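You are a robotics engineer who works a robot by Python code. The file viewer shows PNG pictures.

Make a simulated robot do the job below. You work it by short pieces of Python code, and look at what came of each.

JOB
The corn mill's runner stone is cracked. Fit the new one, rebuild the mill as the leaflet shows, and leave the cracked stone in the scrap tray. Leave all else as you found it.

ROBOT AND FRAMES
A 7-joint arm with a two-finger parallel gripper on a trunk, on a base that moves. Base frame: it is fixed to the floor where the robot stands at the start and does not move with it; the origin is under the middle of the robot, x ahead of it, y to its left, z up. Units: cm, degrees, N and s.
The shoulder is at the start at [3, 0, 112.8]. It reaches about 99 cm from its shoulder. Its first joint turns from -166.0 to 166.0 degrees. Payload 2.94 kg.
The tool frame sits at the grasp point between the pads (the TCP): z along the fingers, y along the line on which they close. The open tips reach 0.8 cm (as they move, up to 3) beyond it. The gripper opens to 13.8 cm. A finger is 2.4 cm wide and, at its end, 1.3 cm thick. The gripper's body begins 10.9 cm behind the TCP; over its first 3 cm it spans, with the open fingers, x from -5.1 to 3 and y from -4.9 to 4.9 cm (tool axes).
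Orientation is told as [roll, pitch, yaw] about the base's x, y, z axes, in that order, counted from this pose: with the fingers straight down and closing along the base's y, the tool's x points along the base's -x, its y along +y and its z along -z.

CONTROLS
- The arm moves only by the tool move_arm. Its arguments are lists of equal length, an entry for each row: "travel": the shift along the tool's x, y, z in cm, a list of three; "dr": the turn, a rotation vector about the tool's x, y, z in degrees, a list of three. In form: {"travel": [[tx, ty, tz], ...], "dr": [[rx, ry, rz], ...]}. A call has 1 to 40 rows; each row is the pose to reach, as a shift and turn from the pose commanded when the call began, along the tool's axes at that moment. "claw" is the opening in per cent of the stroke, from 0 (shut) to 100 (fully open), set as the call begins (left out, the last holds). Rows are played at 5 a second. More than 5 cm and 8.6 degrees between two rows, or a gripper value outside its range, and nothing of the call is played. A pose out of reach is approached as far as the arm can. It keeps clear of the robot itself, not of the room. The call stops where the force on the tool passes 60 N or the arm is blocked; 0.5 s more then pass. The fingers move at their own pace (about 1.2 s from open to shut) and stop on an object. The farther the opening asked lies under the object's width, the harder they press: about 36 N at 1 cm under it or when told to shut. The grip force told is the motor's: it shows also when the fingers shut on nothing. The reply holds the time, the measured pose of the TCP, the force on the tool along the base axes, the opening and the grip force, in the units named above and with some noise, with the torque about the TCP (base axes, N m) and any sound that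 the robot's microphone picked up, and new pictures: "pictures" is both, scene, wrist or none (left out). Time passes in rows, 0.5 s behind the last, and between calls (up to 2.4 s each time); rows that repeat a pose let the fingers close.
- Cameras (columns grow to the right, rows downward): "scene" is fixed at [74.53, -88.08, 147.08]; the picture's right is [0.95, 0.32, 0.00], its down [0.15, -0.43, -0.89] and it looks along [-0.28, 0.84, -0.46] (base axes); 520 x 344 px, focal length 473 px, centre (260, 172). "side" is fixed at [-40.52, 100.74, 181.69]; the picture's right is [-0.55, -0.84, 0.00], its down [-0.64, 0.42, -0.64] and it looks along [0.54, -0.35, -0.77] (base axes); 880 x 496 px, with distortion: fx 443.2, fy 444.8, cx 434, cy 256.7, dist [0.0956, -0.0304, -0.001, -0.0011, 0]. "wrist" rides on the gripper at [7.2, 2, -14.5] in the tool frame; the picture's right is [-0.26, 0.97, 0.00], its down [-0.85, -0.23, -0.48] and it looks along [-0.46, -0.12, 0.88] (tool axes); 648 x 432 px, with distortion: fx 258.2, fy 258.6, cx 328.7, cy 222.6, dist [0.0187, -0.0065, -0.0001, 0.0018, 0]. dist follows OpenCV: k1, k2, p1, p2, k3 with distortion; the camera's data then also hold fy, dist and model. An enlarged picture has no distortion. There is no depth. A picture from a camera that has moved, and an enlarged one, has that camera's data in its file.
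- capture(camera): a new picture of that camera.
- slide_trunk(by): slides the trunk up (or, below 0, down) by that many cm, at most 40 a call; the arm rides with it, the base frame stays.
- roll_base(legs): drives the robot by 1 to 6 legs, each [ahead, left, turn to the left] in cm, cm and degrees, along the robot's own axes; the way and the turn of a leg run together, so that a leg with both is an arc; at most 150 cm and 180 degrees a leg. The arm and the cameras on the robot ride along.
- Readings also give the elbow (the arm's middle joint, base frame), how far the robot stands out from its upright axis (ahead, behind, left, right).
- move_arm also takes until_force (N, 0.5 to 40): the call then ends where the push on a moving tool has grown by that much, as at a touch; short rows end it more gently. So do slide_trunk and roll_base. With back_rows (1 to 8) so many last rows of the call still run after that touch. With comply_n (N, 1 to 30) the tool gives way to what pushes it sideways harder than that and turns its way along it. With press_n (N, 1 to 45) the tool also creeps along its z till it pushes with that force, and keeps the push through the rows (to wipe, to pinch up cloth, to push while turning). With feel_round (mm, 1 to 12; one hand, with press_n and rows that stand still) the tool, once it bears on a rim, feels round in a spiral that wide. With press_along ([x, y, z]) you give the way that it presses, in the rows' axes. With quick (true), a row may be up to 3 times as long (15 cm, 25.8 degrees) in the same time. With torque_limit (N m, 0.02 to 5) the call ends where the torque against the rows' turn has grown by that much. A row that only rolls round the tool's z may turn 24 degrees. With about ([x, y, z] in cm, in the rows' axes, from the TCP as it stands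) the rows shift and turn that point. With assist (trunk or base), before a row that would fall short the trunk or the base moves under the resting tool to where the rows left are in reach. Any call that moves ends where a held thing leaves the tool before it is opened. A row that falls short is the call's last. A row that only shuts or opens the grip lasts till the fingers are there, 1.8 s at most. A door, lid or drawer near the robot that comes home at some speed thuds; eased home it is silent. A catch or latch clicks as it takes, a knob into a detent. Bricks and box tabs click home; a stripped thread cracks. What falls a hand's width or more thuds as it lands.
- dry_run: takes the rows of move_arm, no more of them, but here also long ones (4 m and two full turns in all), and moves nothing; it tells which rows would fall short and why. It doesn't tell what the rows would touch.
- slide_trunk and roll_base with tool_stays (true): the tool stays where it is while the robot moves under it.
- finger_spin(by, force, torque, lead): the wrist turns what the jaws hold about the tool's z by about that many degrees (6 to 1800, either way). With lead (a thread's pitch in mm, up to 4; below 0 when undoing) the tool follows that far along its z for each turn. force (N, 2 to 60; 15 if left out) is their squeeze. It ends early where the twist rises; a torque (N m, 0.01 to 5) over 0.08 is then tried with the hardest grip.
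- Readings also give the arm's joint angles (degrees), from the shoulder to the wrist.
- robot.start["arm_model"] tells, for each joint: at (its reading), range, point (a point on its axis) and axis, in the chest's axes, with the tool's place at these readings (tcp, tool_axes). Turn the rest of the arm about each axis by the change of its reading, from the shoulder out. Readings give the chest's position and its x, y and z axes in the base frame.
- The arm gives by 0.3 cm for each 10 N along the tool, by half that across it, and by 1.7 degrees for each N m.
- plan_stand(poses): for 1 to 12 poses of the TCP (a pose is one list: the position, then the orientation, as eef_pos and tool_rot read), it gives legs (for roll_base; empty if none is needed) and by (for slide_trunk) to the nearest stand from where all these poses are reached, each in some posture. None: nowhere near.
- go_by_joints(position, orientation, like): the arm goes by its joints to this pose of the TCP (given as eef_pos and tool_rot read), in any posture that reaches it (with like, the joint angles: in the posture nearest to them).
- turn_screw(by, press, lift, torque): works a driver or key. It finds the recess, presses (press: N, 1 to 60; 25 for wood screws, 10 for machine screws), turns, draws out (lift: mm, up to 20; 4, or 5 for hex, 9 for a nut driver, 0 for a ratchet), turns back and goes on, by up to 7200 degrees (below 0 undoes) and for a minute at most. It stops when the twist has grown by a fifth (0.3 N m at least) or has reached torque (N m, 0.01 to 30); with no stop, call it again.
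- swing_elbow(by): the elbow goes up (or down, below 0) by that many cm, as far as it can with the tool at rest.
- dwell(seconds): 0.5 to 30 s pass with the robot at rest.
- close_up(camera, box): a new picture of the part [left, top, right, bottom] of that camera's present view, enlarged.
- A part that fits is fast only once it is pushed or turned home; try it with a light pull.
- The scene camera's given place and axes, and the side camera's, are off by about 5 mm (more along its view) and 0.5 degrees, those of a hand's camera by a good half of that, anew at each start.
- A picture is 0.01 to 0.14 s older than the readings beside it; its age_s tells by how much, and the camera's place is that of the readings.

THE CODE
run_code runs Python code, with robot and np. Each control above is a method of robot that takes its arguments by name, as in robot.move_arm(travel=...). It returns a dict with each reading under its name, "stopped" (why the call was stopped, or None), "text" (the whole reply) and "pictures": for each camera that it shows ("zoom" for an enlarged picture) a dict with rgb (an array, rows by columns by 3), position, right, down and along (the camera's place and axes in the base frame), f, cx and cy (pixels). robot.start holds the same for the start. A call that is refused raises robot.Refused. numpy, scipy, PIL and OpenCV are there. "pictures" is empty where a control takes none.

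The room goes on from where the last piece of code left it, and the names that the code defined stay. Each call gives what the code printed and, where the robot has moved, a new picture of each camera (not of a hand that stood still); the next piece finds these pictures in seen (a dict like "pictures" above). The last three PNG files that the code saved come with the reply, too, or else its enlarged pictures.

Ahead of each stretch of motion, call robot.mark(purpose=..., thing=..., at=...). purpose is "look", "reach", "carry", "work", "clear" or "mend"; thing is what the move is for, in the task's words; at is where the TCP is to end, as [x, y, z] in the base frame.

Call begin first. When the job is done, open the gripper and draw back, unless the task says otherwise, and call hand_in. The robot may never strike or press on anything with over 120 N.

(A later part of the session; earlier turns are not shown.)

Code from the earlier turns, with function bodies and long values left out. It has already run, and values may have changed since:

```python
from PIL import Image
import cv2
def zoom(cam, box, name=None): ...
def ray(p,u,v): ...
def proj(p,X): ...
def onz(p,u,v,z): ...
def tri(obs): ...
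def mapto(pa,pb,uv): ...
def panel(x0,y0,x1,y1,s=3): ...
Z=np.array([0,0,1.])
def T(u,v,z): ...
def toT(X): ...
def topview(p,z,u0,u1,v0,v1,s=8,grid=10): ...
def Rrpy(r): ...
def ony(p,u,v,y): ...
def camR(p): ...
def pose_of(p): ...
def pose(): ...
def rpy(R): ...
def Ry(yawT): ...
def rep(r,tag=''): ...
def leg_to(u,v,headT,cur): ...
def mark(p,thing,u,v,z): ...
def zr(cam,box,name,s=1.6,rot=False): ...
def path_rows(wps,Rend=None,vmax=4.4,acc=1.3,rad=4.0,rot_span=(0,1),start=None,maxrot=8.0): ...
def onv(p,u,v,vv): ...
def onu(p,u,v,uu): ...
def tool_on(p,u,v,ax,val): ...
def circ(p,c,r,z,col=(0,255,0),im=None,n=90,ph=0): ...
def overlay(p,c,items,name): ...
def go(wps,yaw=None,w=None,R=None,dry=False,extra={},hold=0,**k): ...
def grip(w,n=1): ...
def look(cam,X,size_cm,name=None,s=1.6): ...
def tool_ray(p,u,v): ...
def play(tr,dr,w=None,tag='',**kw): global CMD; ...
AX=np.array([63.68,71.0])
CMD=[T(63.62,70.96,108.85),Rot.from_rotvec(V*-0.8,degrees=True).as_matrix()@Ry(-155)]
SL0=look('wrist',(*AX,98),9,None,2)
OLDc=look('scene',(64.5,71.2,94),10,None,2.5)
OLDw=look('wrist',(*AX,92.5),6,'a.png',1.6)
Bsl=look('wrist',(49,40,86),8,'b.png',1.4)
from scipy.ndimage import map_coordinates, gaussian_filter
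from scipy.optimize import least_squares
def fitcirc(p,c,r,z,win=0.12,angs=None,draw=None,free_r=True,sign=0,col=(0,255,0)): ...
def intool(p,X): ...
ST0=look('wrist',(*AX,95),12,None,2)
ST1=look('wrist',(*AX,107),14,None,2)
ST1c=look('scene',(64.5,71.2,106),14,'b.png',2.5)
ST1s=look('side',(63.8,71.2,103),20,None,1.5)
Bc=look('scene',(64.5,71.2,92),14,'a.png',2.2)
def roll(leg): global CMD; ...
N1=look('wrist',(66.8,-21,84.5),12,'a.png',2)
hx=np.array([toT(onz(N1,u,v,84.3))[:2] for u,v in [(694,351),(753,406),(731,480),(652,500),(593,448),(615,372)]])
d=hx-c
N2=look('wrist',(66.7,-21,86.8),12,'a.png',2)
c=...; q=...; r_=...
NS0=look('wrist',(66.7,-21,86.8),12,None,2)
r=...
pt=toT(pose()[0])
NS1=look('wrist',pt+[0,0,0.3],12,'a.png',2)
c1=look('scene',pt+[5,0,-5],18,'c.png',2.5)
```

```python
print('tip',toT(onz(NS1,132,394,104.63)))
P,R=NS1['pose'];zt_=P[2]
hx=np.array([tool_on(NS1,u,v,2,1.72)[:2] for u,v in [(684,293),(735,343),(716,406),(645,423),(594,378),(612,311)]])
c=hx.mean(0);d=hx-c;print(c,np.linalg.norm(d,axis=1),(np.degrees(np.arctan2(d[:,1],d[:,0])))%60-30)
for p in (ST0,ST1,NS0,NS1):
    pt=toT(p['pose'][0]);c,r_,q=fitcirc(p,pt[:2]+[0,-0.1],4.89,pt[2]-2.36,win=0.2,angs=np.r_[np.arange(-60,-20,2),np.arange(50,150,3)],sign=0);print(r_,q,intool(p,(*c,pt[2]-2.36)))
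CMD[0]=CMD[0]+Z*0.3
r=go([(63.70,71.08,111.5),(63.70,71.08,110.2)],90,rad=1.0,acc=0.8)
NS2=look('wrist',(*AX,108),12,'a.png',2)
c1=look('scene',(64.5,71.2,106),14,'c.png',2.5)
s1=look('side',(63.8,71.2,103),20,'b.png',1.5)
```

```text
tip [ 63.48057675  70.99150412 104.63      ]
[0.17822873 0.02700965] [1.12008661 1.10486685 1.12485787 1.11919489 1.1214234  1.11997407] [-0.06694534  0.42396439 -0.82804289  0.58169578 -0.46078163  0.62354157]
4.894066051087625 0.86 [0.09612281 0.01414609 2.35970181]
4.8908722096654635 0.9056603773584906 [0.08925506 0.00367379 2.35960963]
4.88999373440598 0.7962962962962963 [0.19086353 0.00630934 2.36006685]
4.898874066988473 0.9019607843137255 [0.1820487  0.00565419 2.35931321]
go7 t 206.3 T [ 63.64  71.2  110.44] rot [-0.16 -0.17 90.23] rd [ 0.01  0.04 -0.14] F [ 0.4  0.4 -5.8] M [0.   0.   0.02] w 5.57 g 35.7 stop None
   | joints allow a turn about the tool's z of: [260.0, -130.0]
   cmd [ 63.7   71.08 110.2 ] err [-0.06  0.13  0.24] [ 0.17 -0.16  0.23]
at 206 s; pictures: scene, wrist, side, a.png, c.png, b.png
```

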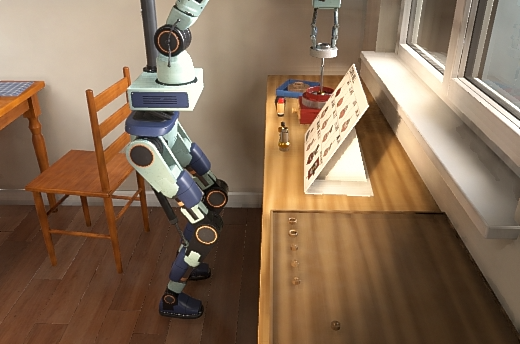

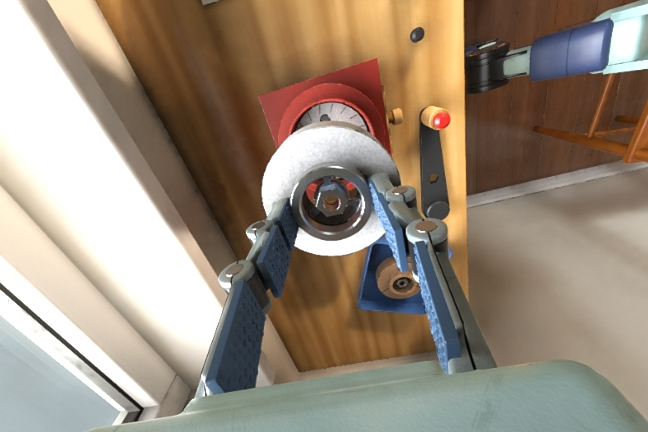

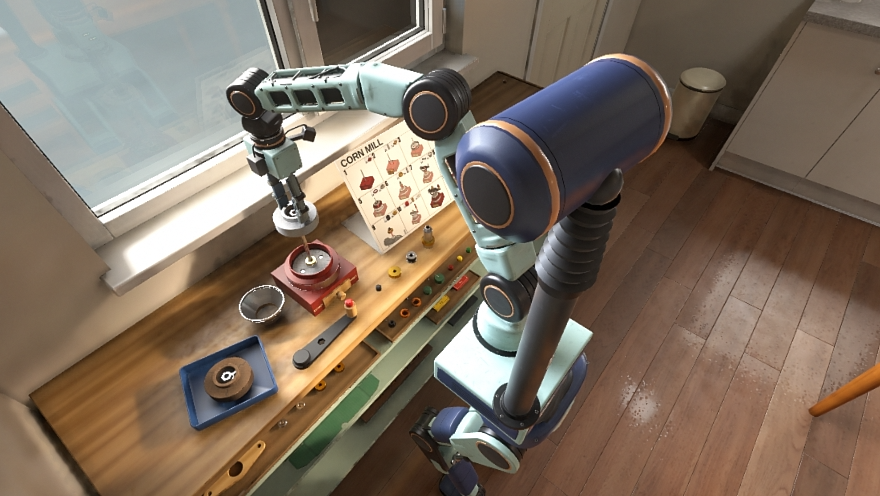

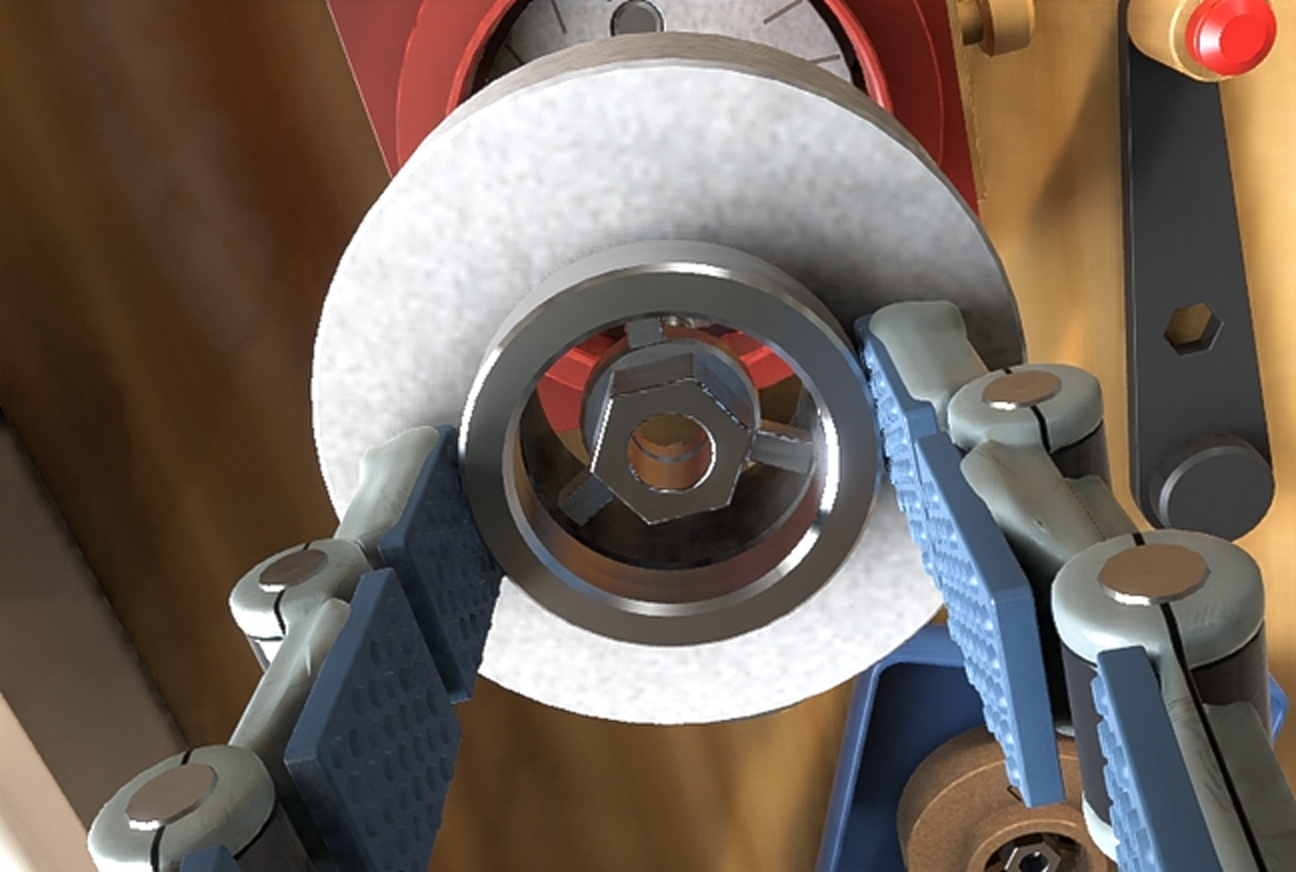

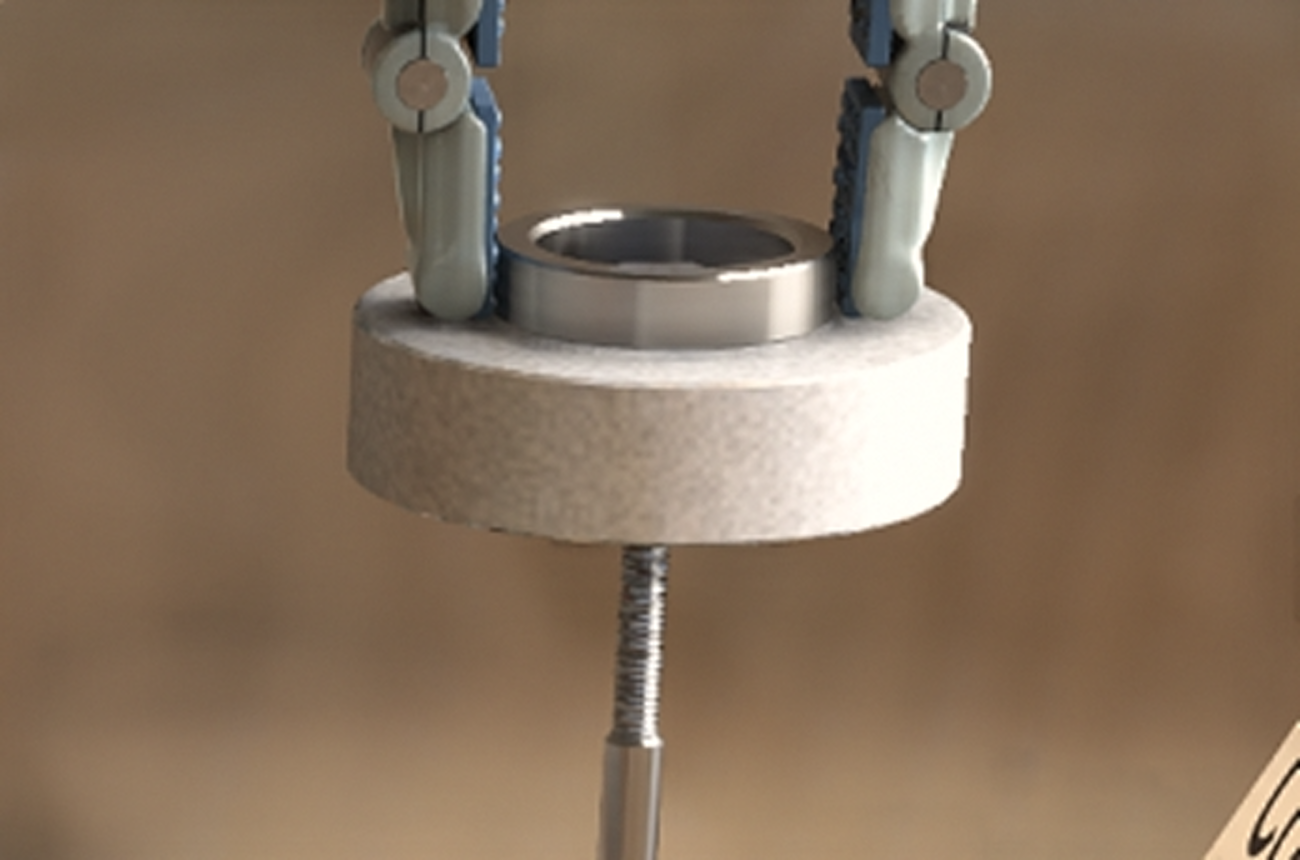

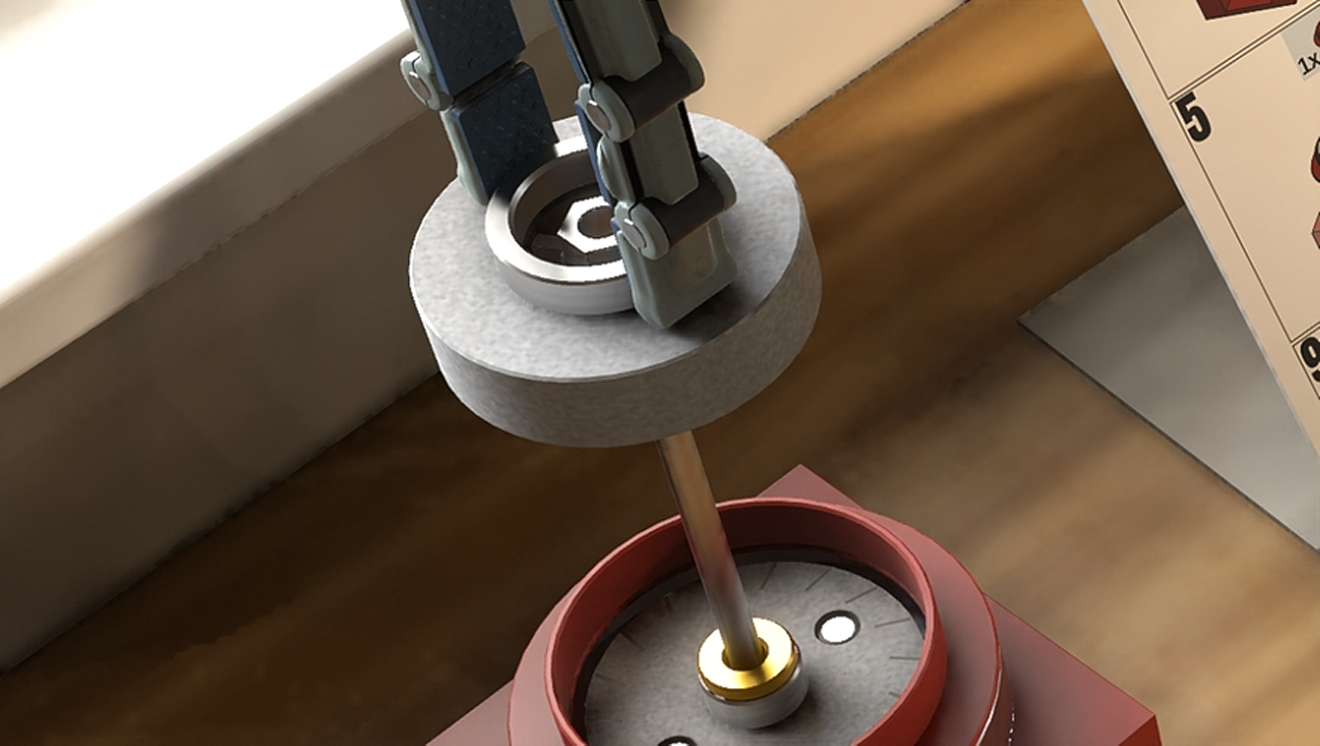

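```python
AXC={'scene':np.array([64.58,71.2]),'side':np.array([63.85,71.25])}
def rect(p,cam,z0,z1,hw,s=50):
    c=T(*AXC[cam],0);d=c-p['position'];d[2]=0;d/=np.linalg.norm(d);h=np.cross(d,Z)
    ss,zz_=np.meshgrid(np.arange(-hw*s,hw*s+1)/s,np.arange(z1,z0,-1/s))
    Pn=c+ss[...,None]*h+zz_[...,None]*Z
    uv=proj(p,Pn.reshape(-1,3)).reshape(*ss.shape,2).astype(np.float32)
    return cv2.remap(p['rgb'],uv[...,0],uv[...,1],cv2.INTER_CUBIC),toT(h)[:2]
def edges(p,cam,z0,z1,r,win=0.3,c0=0):
    hw=np.ceil(r+win+abs(c0)+0.2);im,h=rect(p,cam,z0,z1,hw,100)
    g=np.linalg.norm(np.gradient(gaussian_filter(im.astype(float),(2,2,0)),axis=1),axis=2).mean(0)
    ss=np.arange(-hw*100,hw*100+1)/100;o=[]
    for sg in (-1,1):
        m=np.abs(ss-c0-sg*r)<win;o.append(ss[m][g[m].argmax()])
    return round((o[0]+o[1])/2,3),round((o[1]-o[0])/2,3)
print('scene spindle',edges(ST1c,'scene',102,104,0.4),edges(ST1c,'scene',99.2,100.6,0.5),edges(Bc,'scene',94,98,0.5))
print('side spindle',edges(s1,'side',94,96,0.5),edges(s1,'side',98,99.5,0.5),edges(ST1s,'side',98.5,100.3,0.5))
print('scene new',edges(c1,'scene',105.8,107.6,5.0),'old',edges(ST1c,'scene',106.6,108.4,5.0))
print('side new',edges(s1,'side',105.8,107.6,5.0),'old',edges(ST1s,'side',106.6,108.4,5.0))
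a,ha=rect(c1,'scene',96,112,7);b,hb=rect(s1,'side',96,112,7);print(ha,hb)
for im in (a,b): im[:,350]=(0,255,0)
Image.fromarray(np.hstack([a,b])).save('a.png')
```

```text
scene spindle (np.float64(-0.025), np.float64(0.335)) (np.float64(-0.045), np.float64(0.465)) (np.float64(-0.035), np.float64(0.475))
side spindle (np.float64(0.005), np.float64(0.505)) (np.float64(0.085), np.float64(0.435)) (np.float64(0.08), np.float64(0.44))
scene new (np.float64(0.015), np.float64(5.035)) old (np.float64(0.035), np.float64(5.035))
side new (np.float64(0.015), np.float64(4.975)) old (np.float64(0.11), np.float64(4.97))
[ 0.99372886 -0.11181663] [-0.45617641 -0.88988937]
at 206 s; pictures: a.png
```

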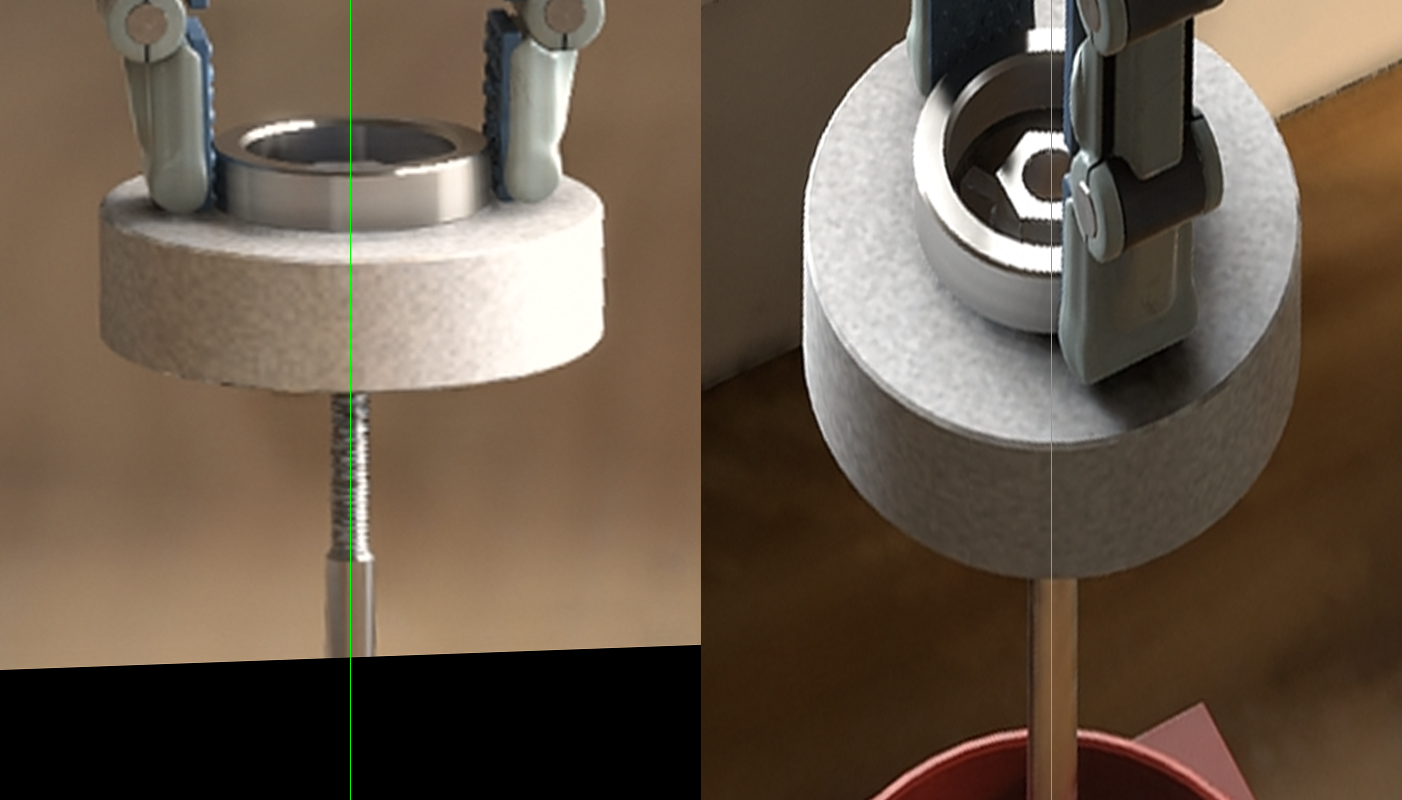

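```python
r=go([(63.68,71.08,102.5)],acc=0.25,vmax=0.45,extra=dict(until_force=5))
if not r['stopped']:
    r=go([(63.68,71.08,95.0)],acc=0.5,vmax=0.5,extra=dict(until_force=5))
if not r['stopped']:
    r=go([(63.68,71.08,93.7)],acc=0.2,vmax=0.2,extra=dict(until_force=4))
NS3=look('wrist',(*AX,95),12,'a.png',2)
c1=look('scene',(64.5,71.2,94),10,None,2.5)
Image.fromarray(np.hstack([OLDc['rgb'][:,100:900],c1['rgb'][:,100:900]])).save('c.png')
```

```text
go18 t 210.2 T [ 63.7   71.14 102.6 ] rot [-0.2  -0.14 90.25] rd [ 0.06  0.08 -0.14] F [-0.5 -0.2 -5.2] M [ 0.01  0.03 -0.02] w 5.57 g 35.7 stop None
   | joints allow a turn about the tool's z of: [290.0, -130.0]
   cmd [ 63.68  71.08 102.5 ] err [0.02 0.06 0.1 ] [ 0.14 -0.2   0.25]
go15 t 213.6 T [63.75 71.24 96.28] rot [-2.000e-02 -8.000e-02  9.001e+01] rd [ 0.05 -0.05  0.01] F [-0.2 -2.8 -5.9] M [-0.06  0.05  0.  ] w 5.57 g 35.7 stop stopped in row 14: the force on the tool changed by as much as was asked; the commanded pose now lies on the row's line, as far along as the tool got
   | joints allow a turn about the tool's z of: [290.0, -130.0]
   | stopped in row 14: the force on the tool changed by as much as was asked; the commanded pose now lies on the row's line, as far along as the tool got
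   cmd [63.68 71.08 96.28] err [0.07 0.16 0.  ] [ 0.08 -0.02  0.01]
at 214 s; pictures: scene, wrist, side, a.png, c.png
```

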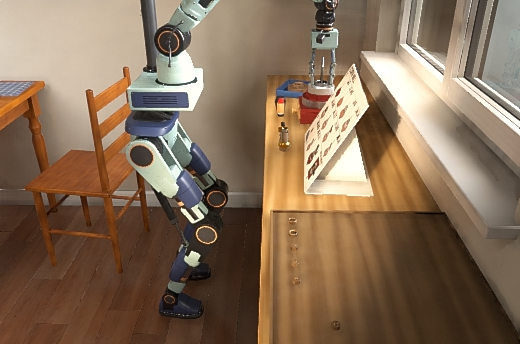

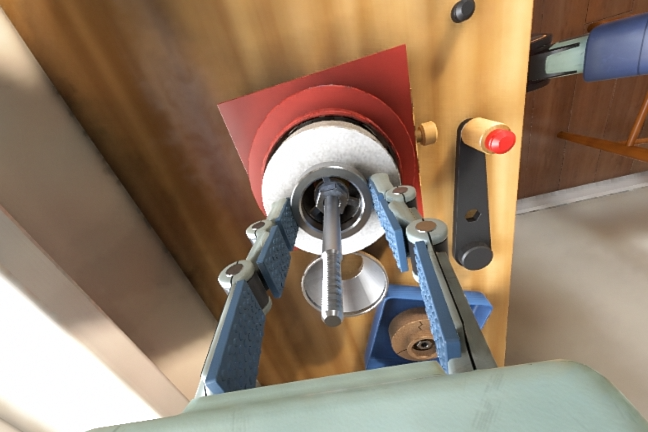

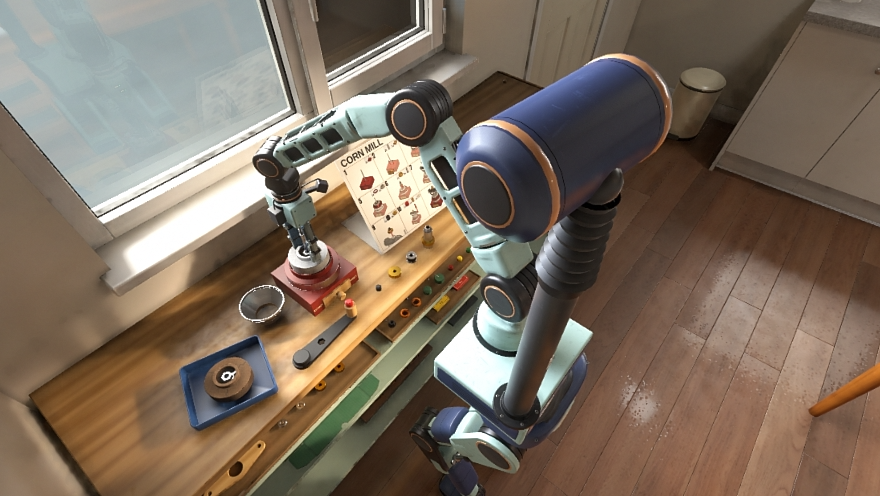

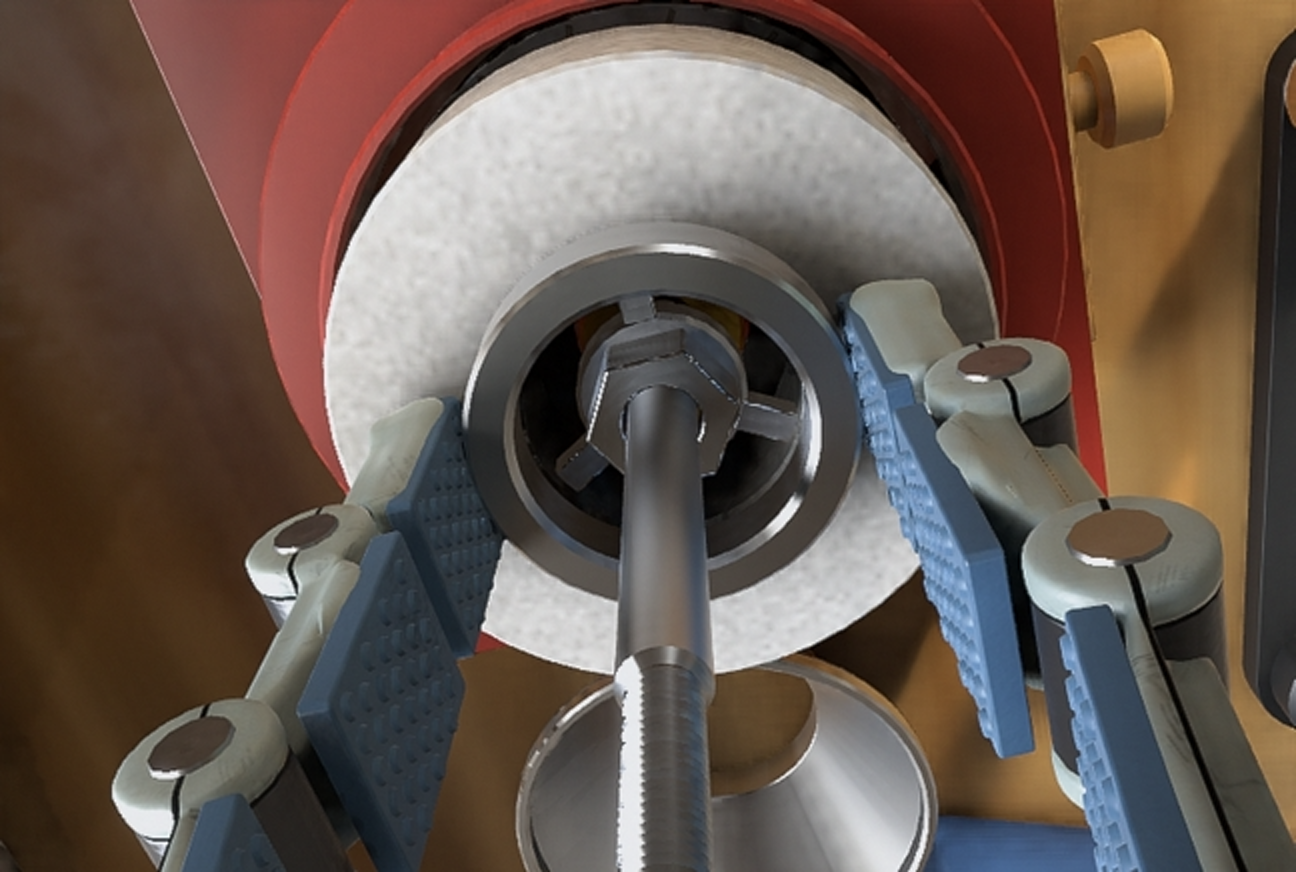

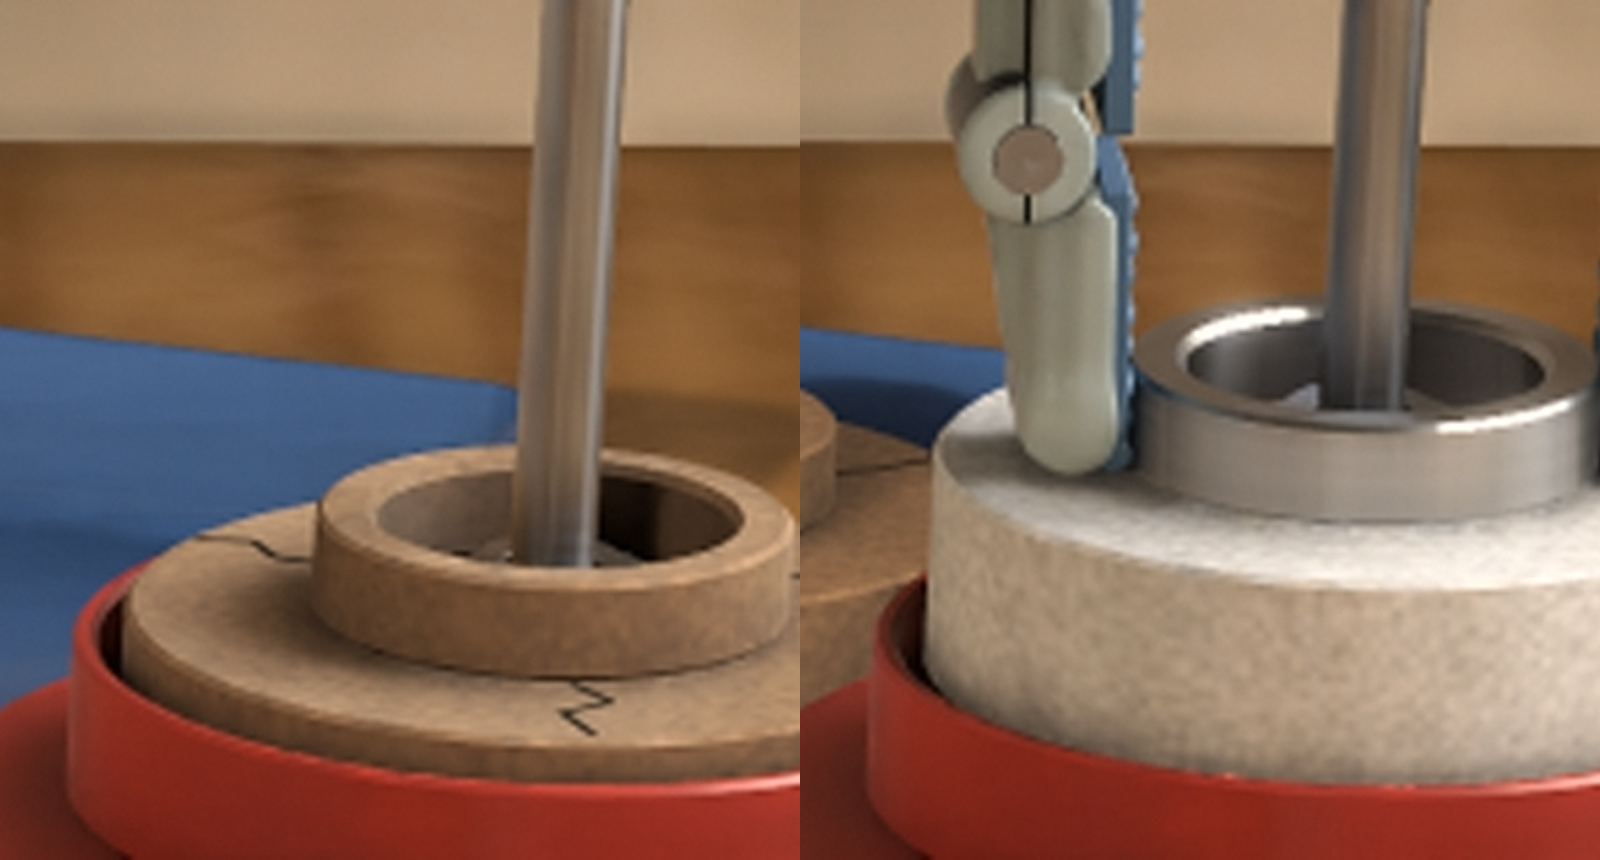

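```python
r=go([(63.67,70.97,95.9),(63.67,70.97,93.7)],acc=0.25,vmax=0.25,extra=dict(until_force=6))
NS3=look('wrist',(*AX,94),8,'a.png',2)
c1=look('scene',(64.5,71.2,94),10,None,2.5)
Image.fromarray(np.hstack([OLDc['rgb'][:,100:900],c1['rgb'][:,100:900]])).save('c.png')
```

```text
go11 t 216.3 T [63.83 71.18 94.57] rot [-7.00e-02 -2.40e-01  9.02e+01] rd [0.   0.01 0.01] F [-0.6 -0.1 -1.9] M [0.02 0.11 0.01] w 5.57 g 35.8 stop stopped in row 11: the force on the tool changed by as much as was asked; the commanded pose now lies on the row's line, as far along as the tool got
   | joints allow a turn about the tool's z of: [290.0, -130.0]
   | stopped in row 11: the force on the tool changed by as much as was asked; the commanded pose now lies on the row's line, as far along as the tool got
   cmd [63.67 70.97 94.57] err [ 0.16  0.21 -0.  ] [ 0.24 -0.07  0.19]
at 216 s; pictures: scene, wrist, side, a.png, c.png
```

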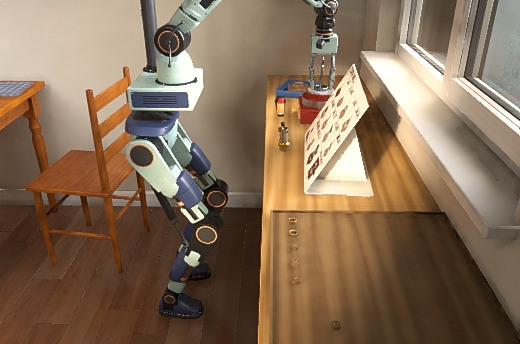

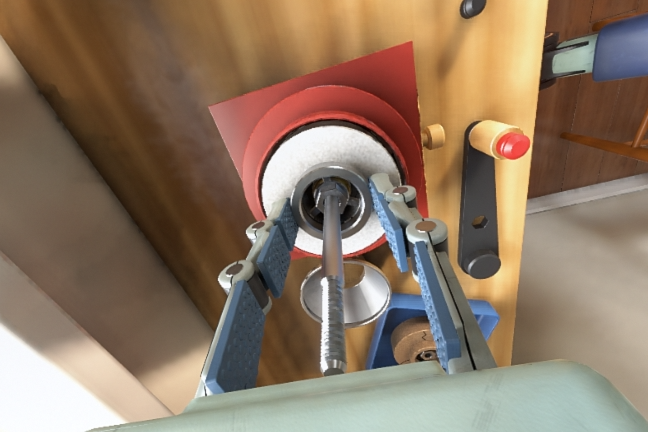

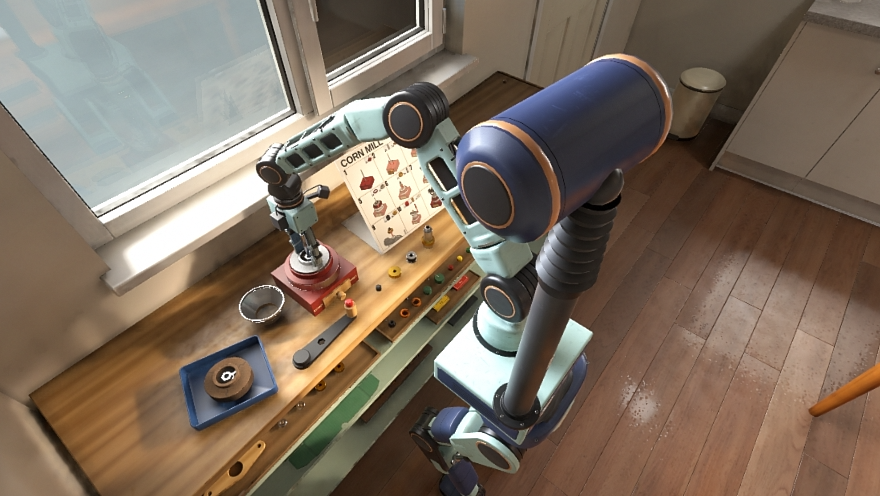

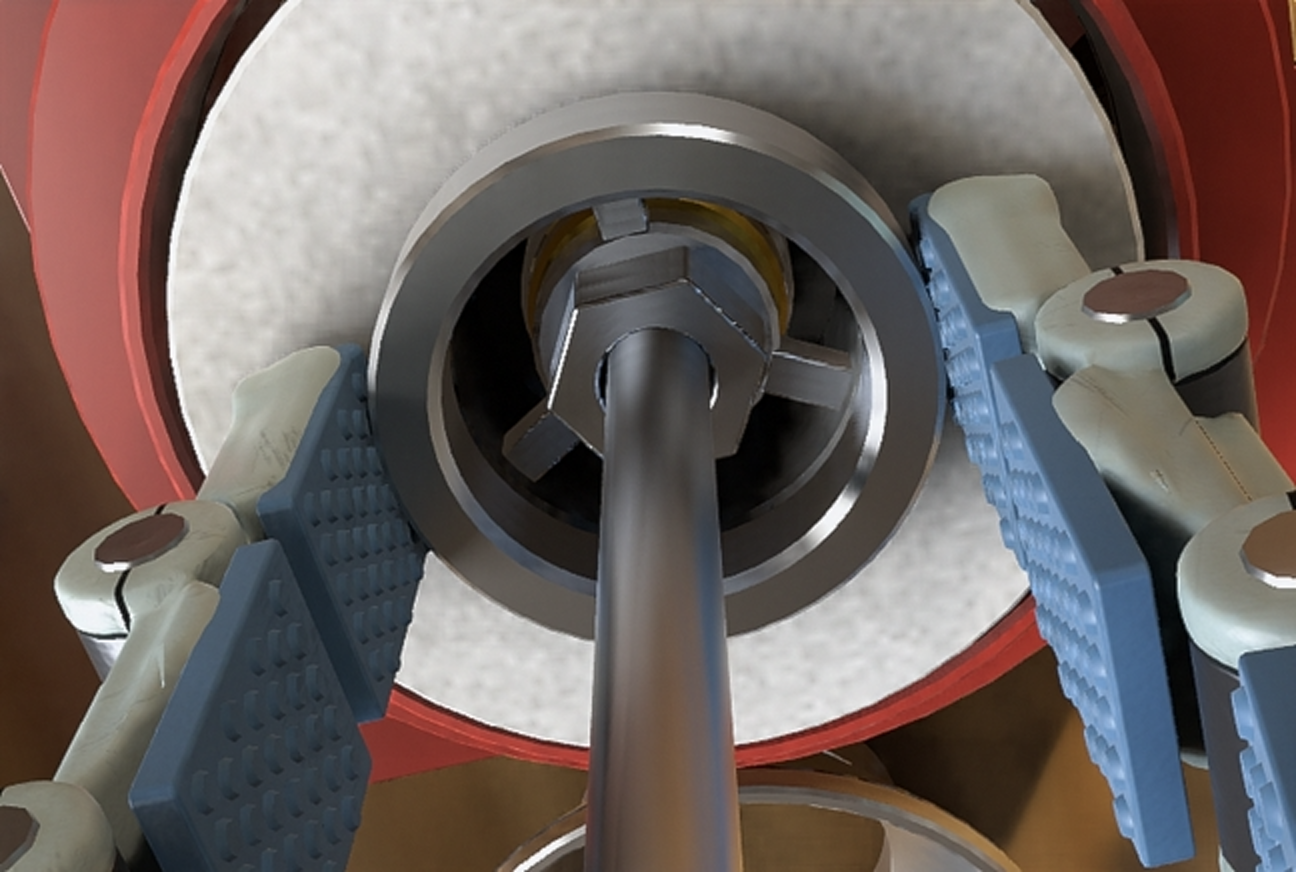

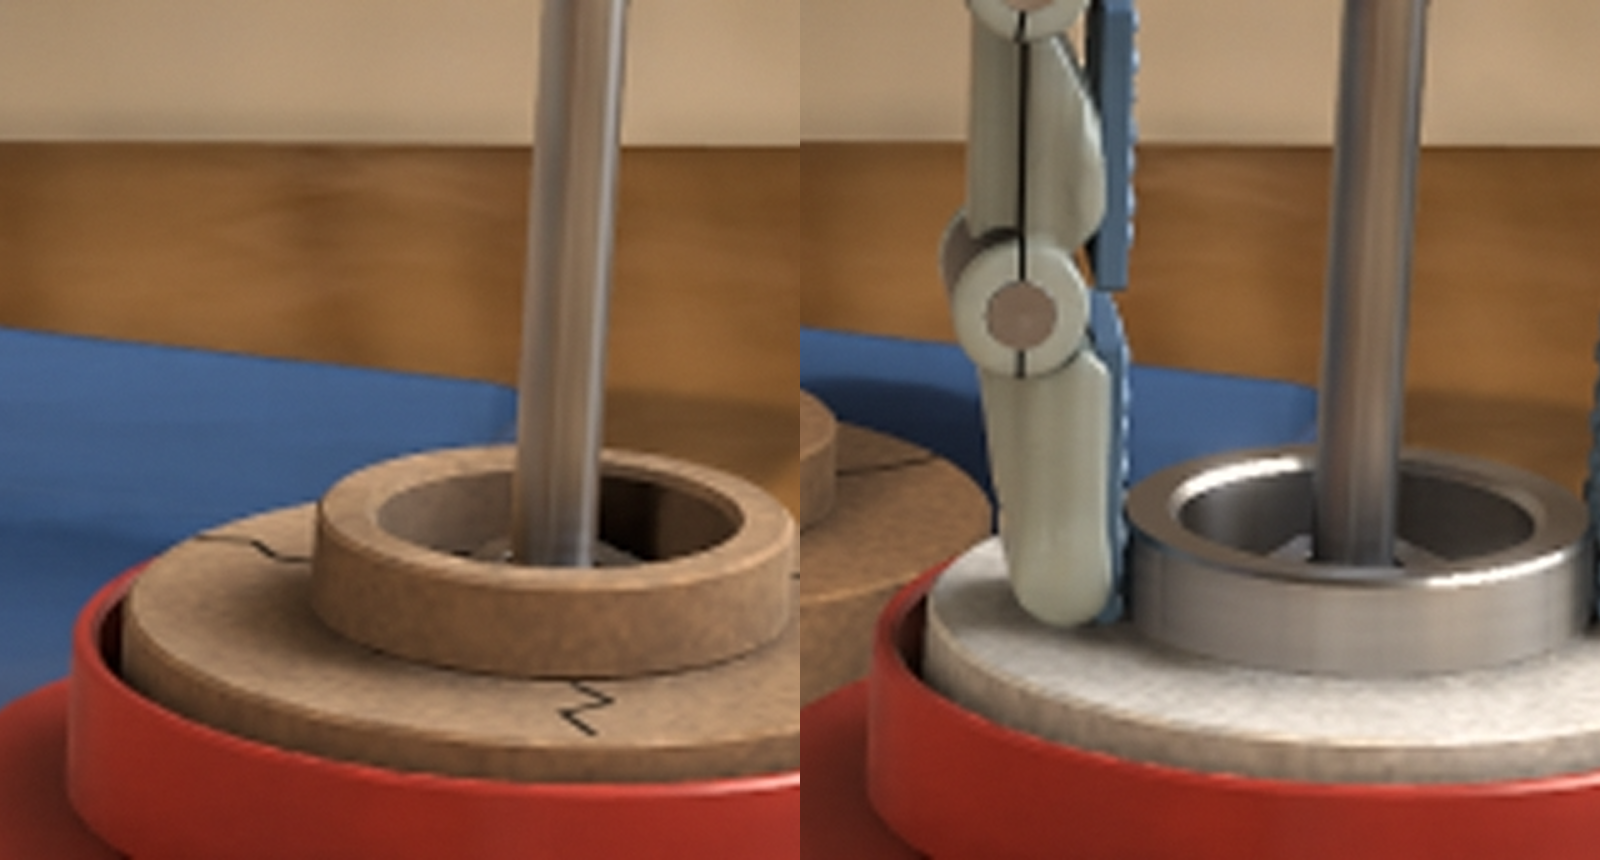

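```python
CMD[0]=CMD[0]+T(0.08,0.15,0)
mark('clear','the new runner stone',63.75,71.1,109)
grip(6.6)
NS4=look('wrist',(*AX,93),5,'b.png',1.6)
r=go([(63.75,71.1,98)],acc=1.8)
mark('reach','the drive sleeve with its brass collar',49.1,40,86.5)
r=go([(63.75,71.1,110),(52,58,110),(49.1,40,101),(49.1,40,88.5)],90,w=4.2,rad=[3,8,7])
N1=look('wrist',(49.1,40,87.5),7,'a.png',2)
```

```text
grip t 216.8 T [63.85 71.2  94.58] rot [-8.00e-02 -2.60e-01  9.02e+01] rd [-0.    0.01  0.01] F [-0.6 -0.3  1.3] M [-0.02 -0.04  0.02] w 6.65 g 0.1 stop None
   | mean force: [-0.11, -0.2, -1.22]
   | joints allow a turn about the tool's z of: [290.0, -130.0]
   cmd [63.75 71.12 94.57] err [0.1  0.08 0.  ] [ 0.26 -0.08  0.2 ]
go2 t 217.6 T [63.67 71.07 97.92] rot [-0.21 -0.25 90.13] rd [-0.    0.09 -0.06] F [0.3 0.1 0.1] M [ 0.01 -0.03 -0.01] w 6.65 g 0.0 stop None
   | joints allow a turn about the tool's z of: [290.0, -130.0]
   cmd [63.75 71.1  98.  ] err [-0.08 -0.03 -0.08] [ 0.25 -0.21  0.12]
go16 t 221.2 T [49.18 40.04 87.94] rot [ 0.28 -0.29 90.13] rd [0.02 0.   0.12] F [ 0.2  0.6 -0.5] M [-0.01 -0.01  0.01] w 4.25 g 0.0 stop None
   | joints allow a turn about the tool's z of: [340.0, -110.0]
   cmd [49.1 40.  88.5] err [ 0.08  0.04 -0.56] [0.29 0.28 0.13]
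at 221 s; pictures: scene, wrist, side, b.png, a.png
```

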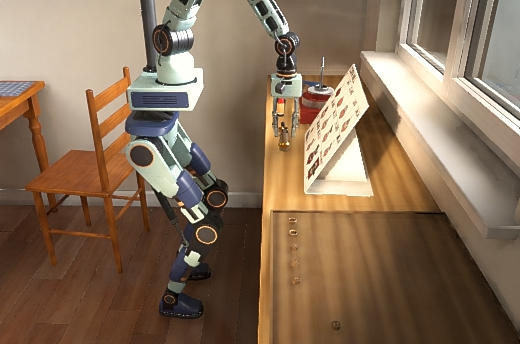

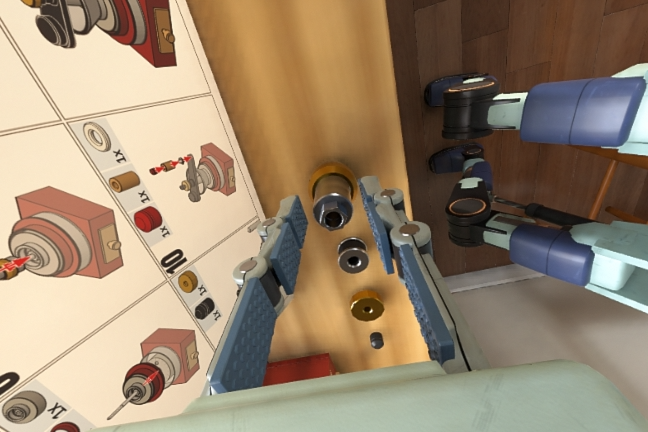

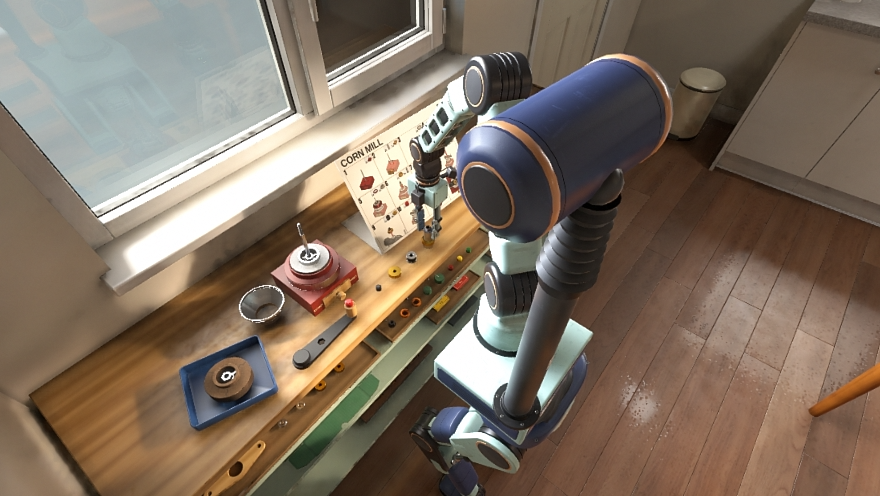

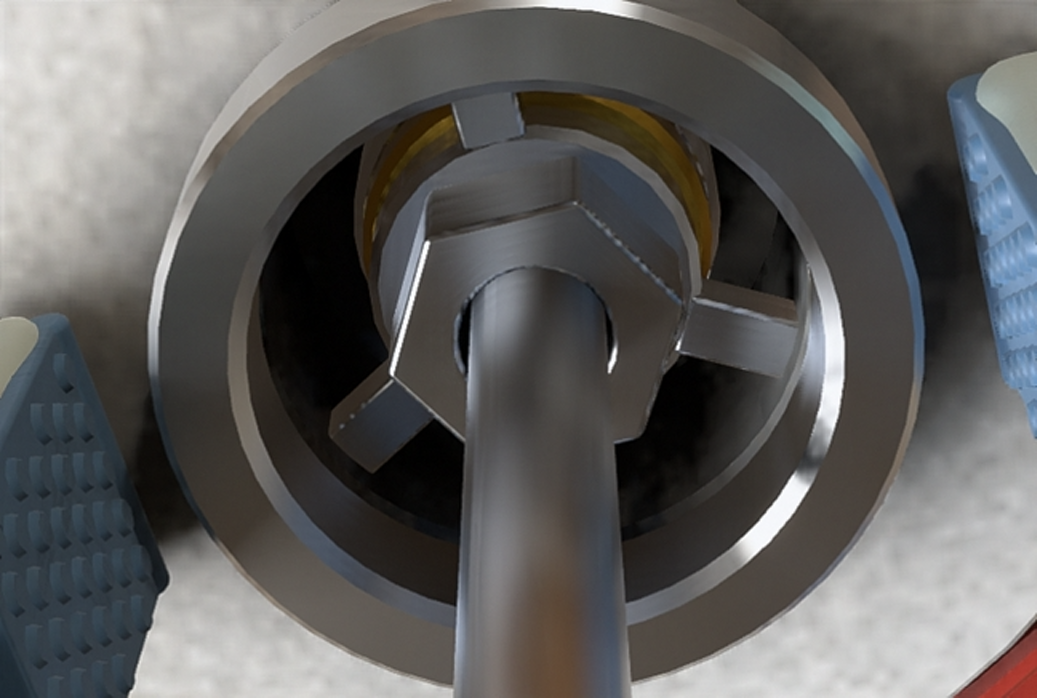

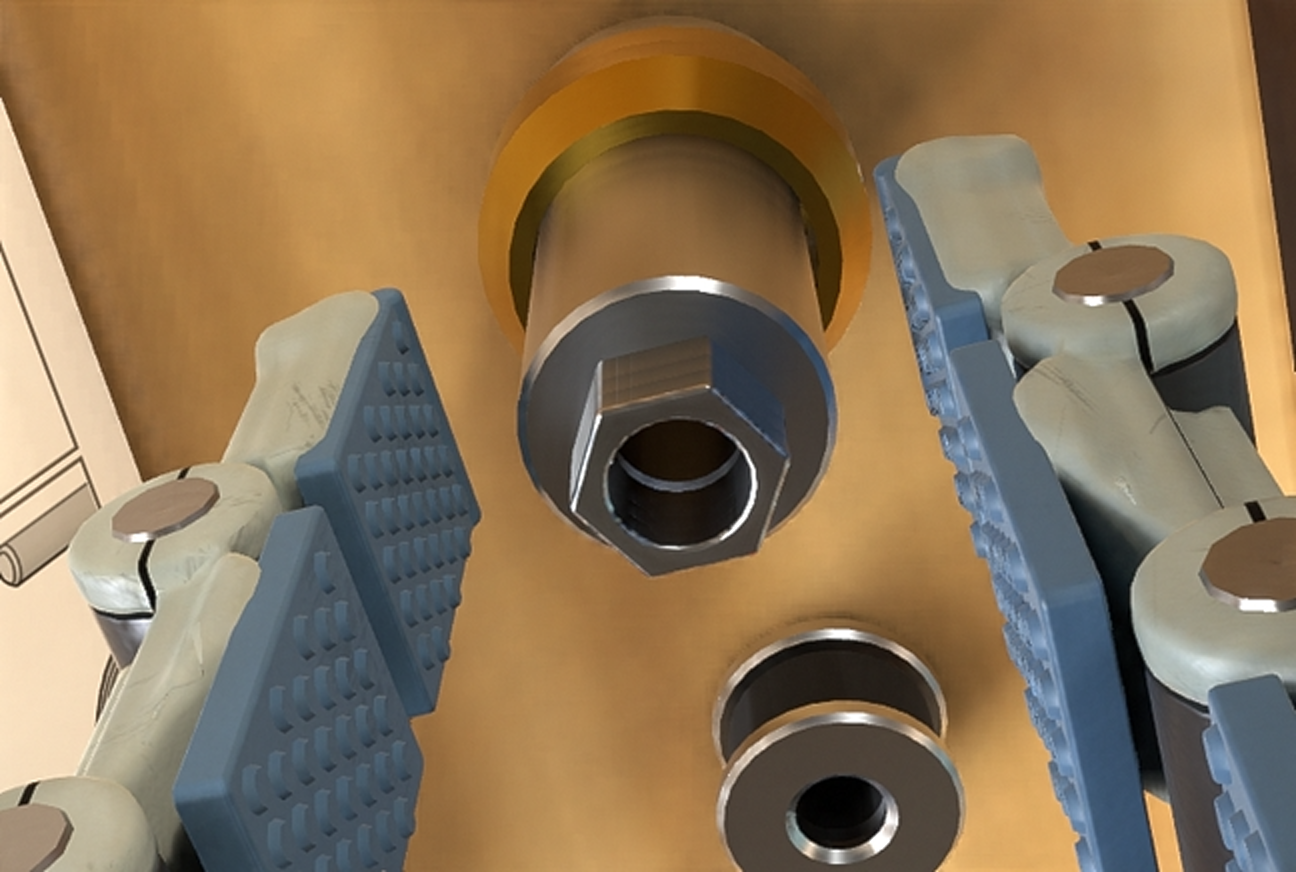

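```python
def hexfit(p,uvs,z):
    hx=np.array([toT(onz(p,u,v,z))[:2] for u,v in uvs]);c=(hx[1]+hx[-2])/2
    k=np.round(np.degrees(np.arctan2(*(hx-c).T[::-1]))/60)*60
    f=lambda x:(hx-x[:2]-x[2]*np.stack([np.cos(np.radians(k+x[3])),np.sin(np.radians(k+x[3]))],1)).ravel()
    s=least_squares(f,[*c,1,0]);return s.x.round(3),np.abs(s.fun).max().round(3)
print('stone hex',hexfit(NS4,[(578,202),(685,305),(641,436),(390,377),(427,241)],92.85))
print('old stone hex',hexfit(OLDw,[(588,206),(681,302),(647,432),(429,373),(461,244)],92.7))
x,e=hexfit(N1,[(711,386),(790,459),(758,552),(653,577),(571,507),(599,412)],88.25);print('sleeve',x,e)
print('sleeve at release',hexfit(Bsl,[(485,329),(540,377),(518,437),(446,452),(392,405),(413,346)],88.25))
print('sleeve on mill',hexfit(SL0,[(693,420),(762,478),(735,549),(583,515),(607,441)],99.22))
CMD[0]=CMD[0]+T(0.08,0.04,-0.45)
r=go([(x[0],x[1],86.6)],90,acc=0.5,w=3.6,extra=dict(until_force=4))
N2=look('wrist',(49.1,40,87.5),7,'a.png',2)
```

```text
stone hex (array([63.814, 71.041,  1.109,  0.137]), np.float64(0.008))
old stone hex (array([63.571, 70.989,  1.132,  0.595]), np.float64(0.01))
sleeve [49.128 40.118  0.878 -0.201] 0.02
sleeve at release (array([49.112, 40.071,  0.875, -0.835]), np.float64(0.038))
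sleeve on mill (array([6.3692e+01, 7.1068e+01, 8.7800e-01, 6.0000e-03]), np.float64(0.029))
go3 t 222.3 T [49.19 40.07 86.59] rot [ 0.22 -0.29 90.23] rd [-0.05  0.09  0.12] F [-0.7  0.4 -0.3] M [-0.03 -0.   -0.01] w 3.52 g 0.0 stop None
   | joints allow a turn about the tool's z of: [340.0, -110.0]
   cmd [49.13 40.12 86.6 ] err [ 0.06 -0.05 -0.01] [0.29 0.22 0.23]
at 222 s; pictures: scene, wrist, side, a.png
```

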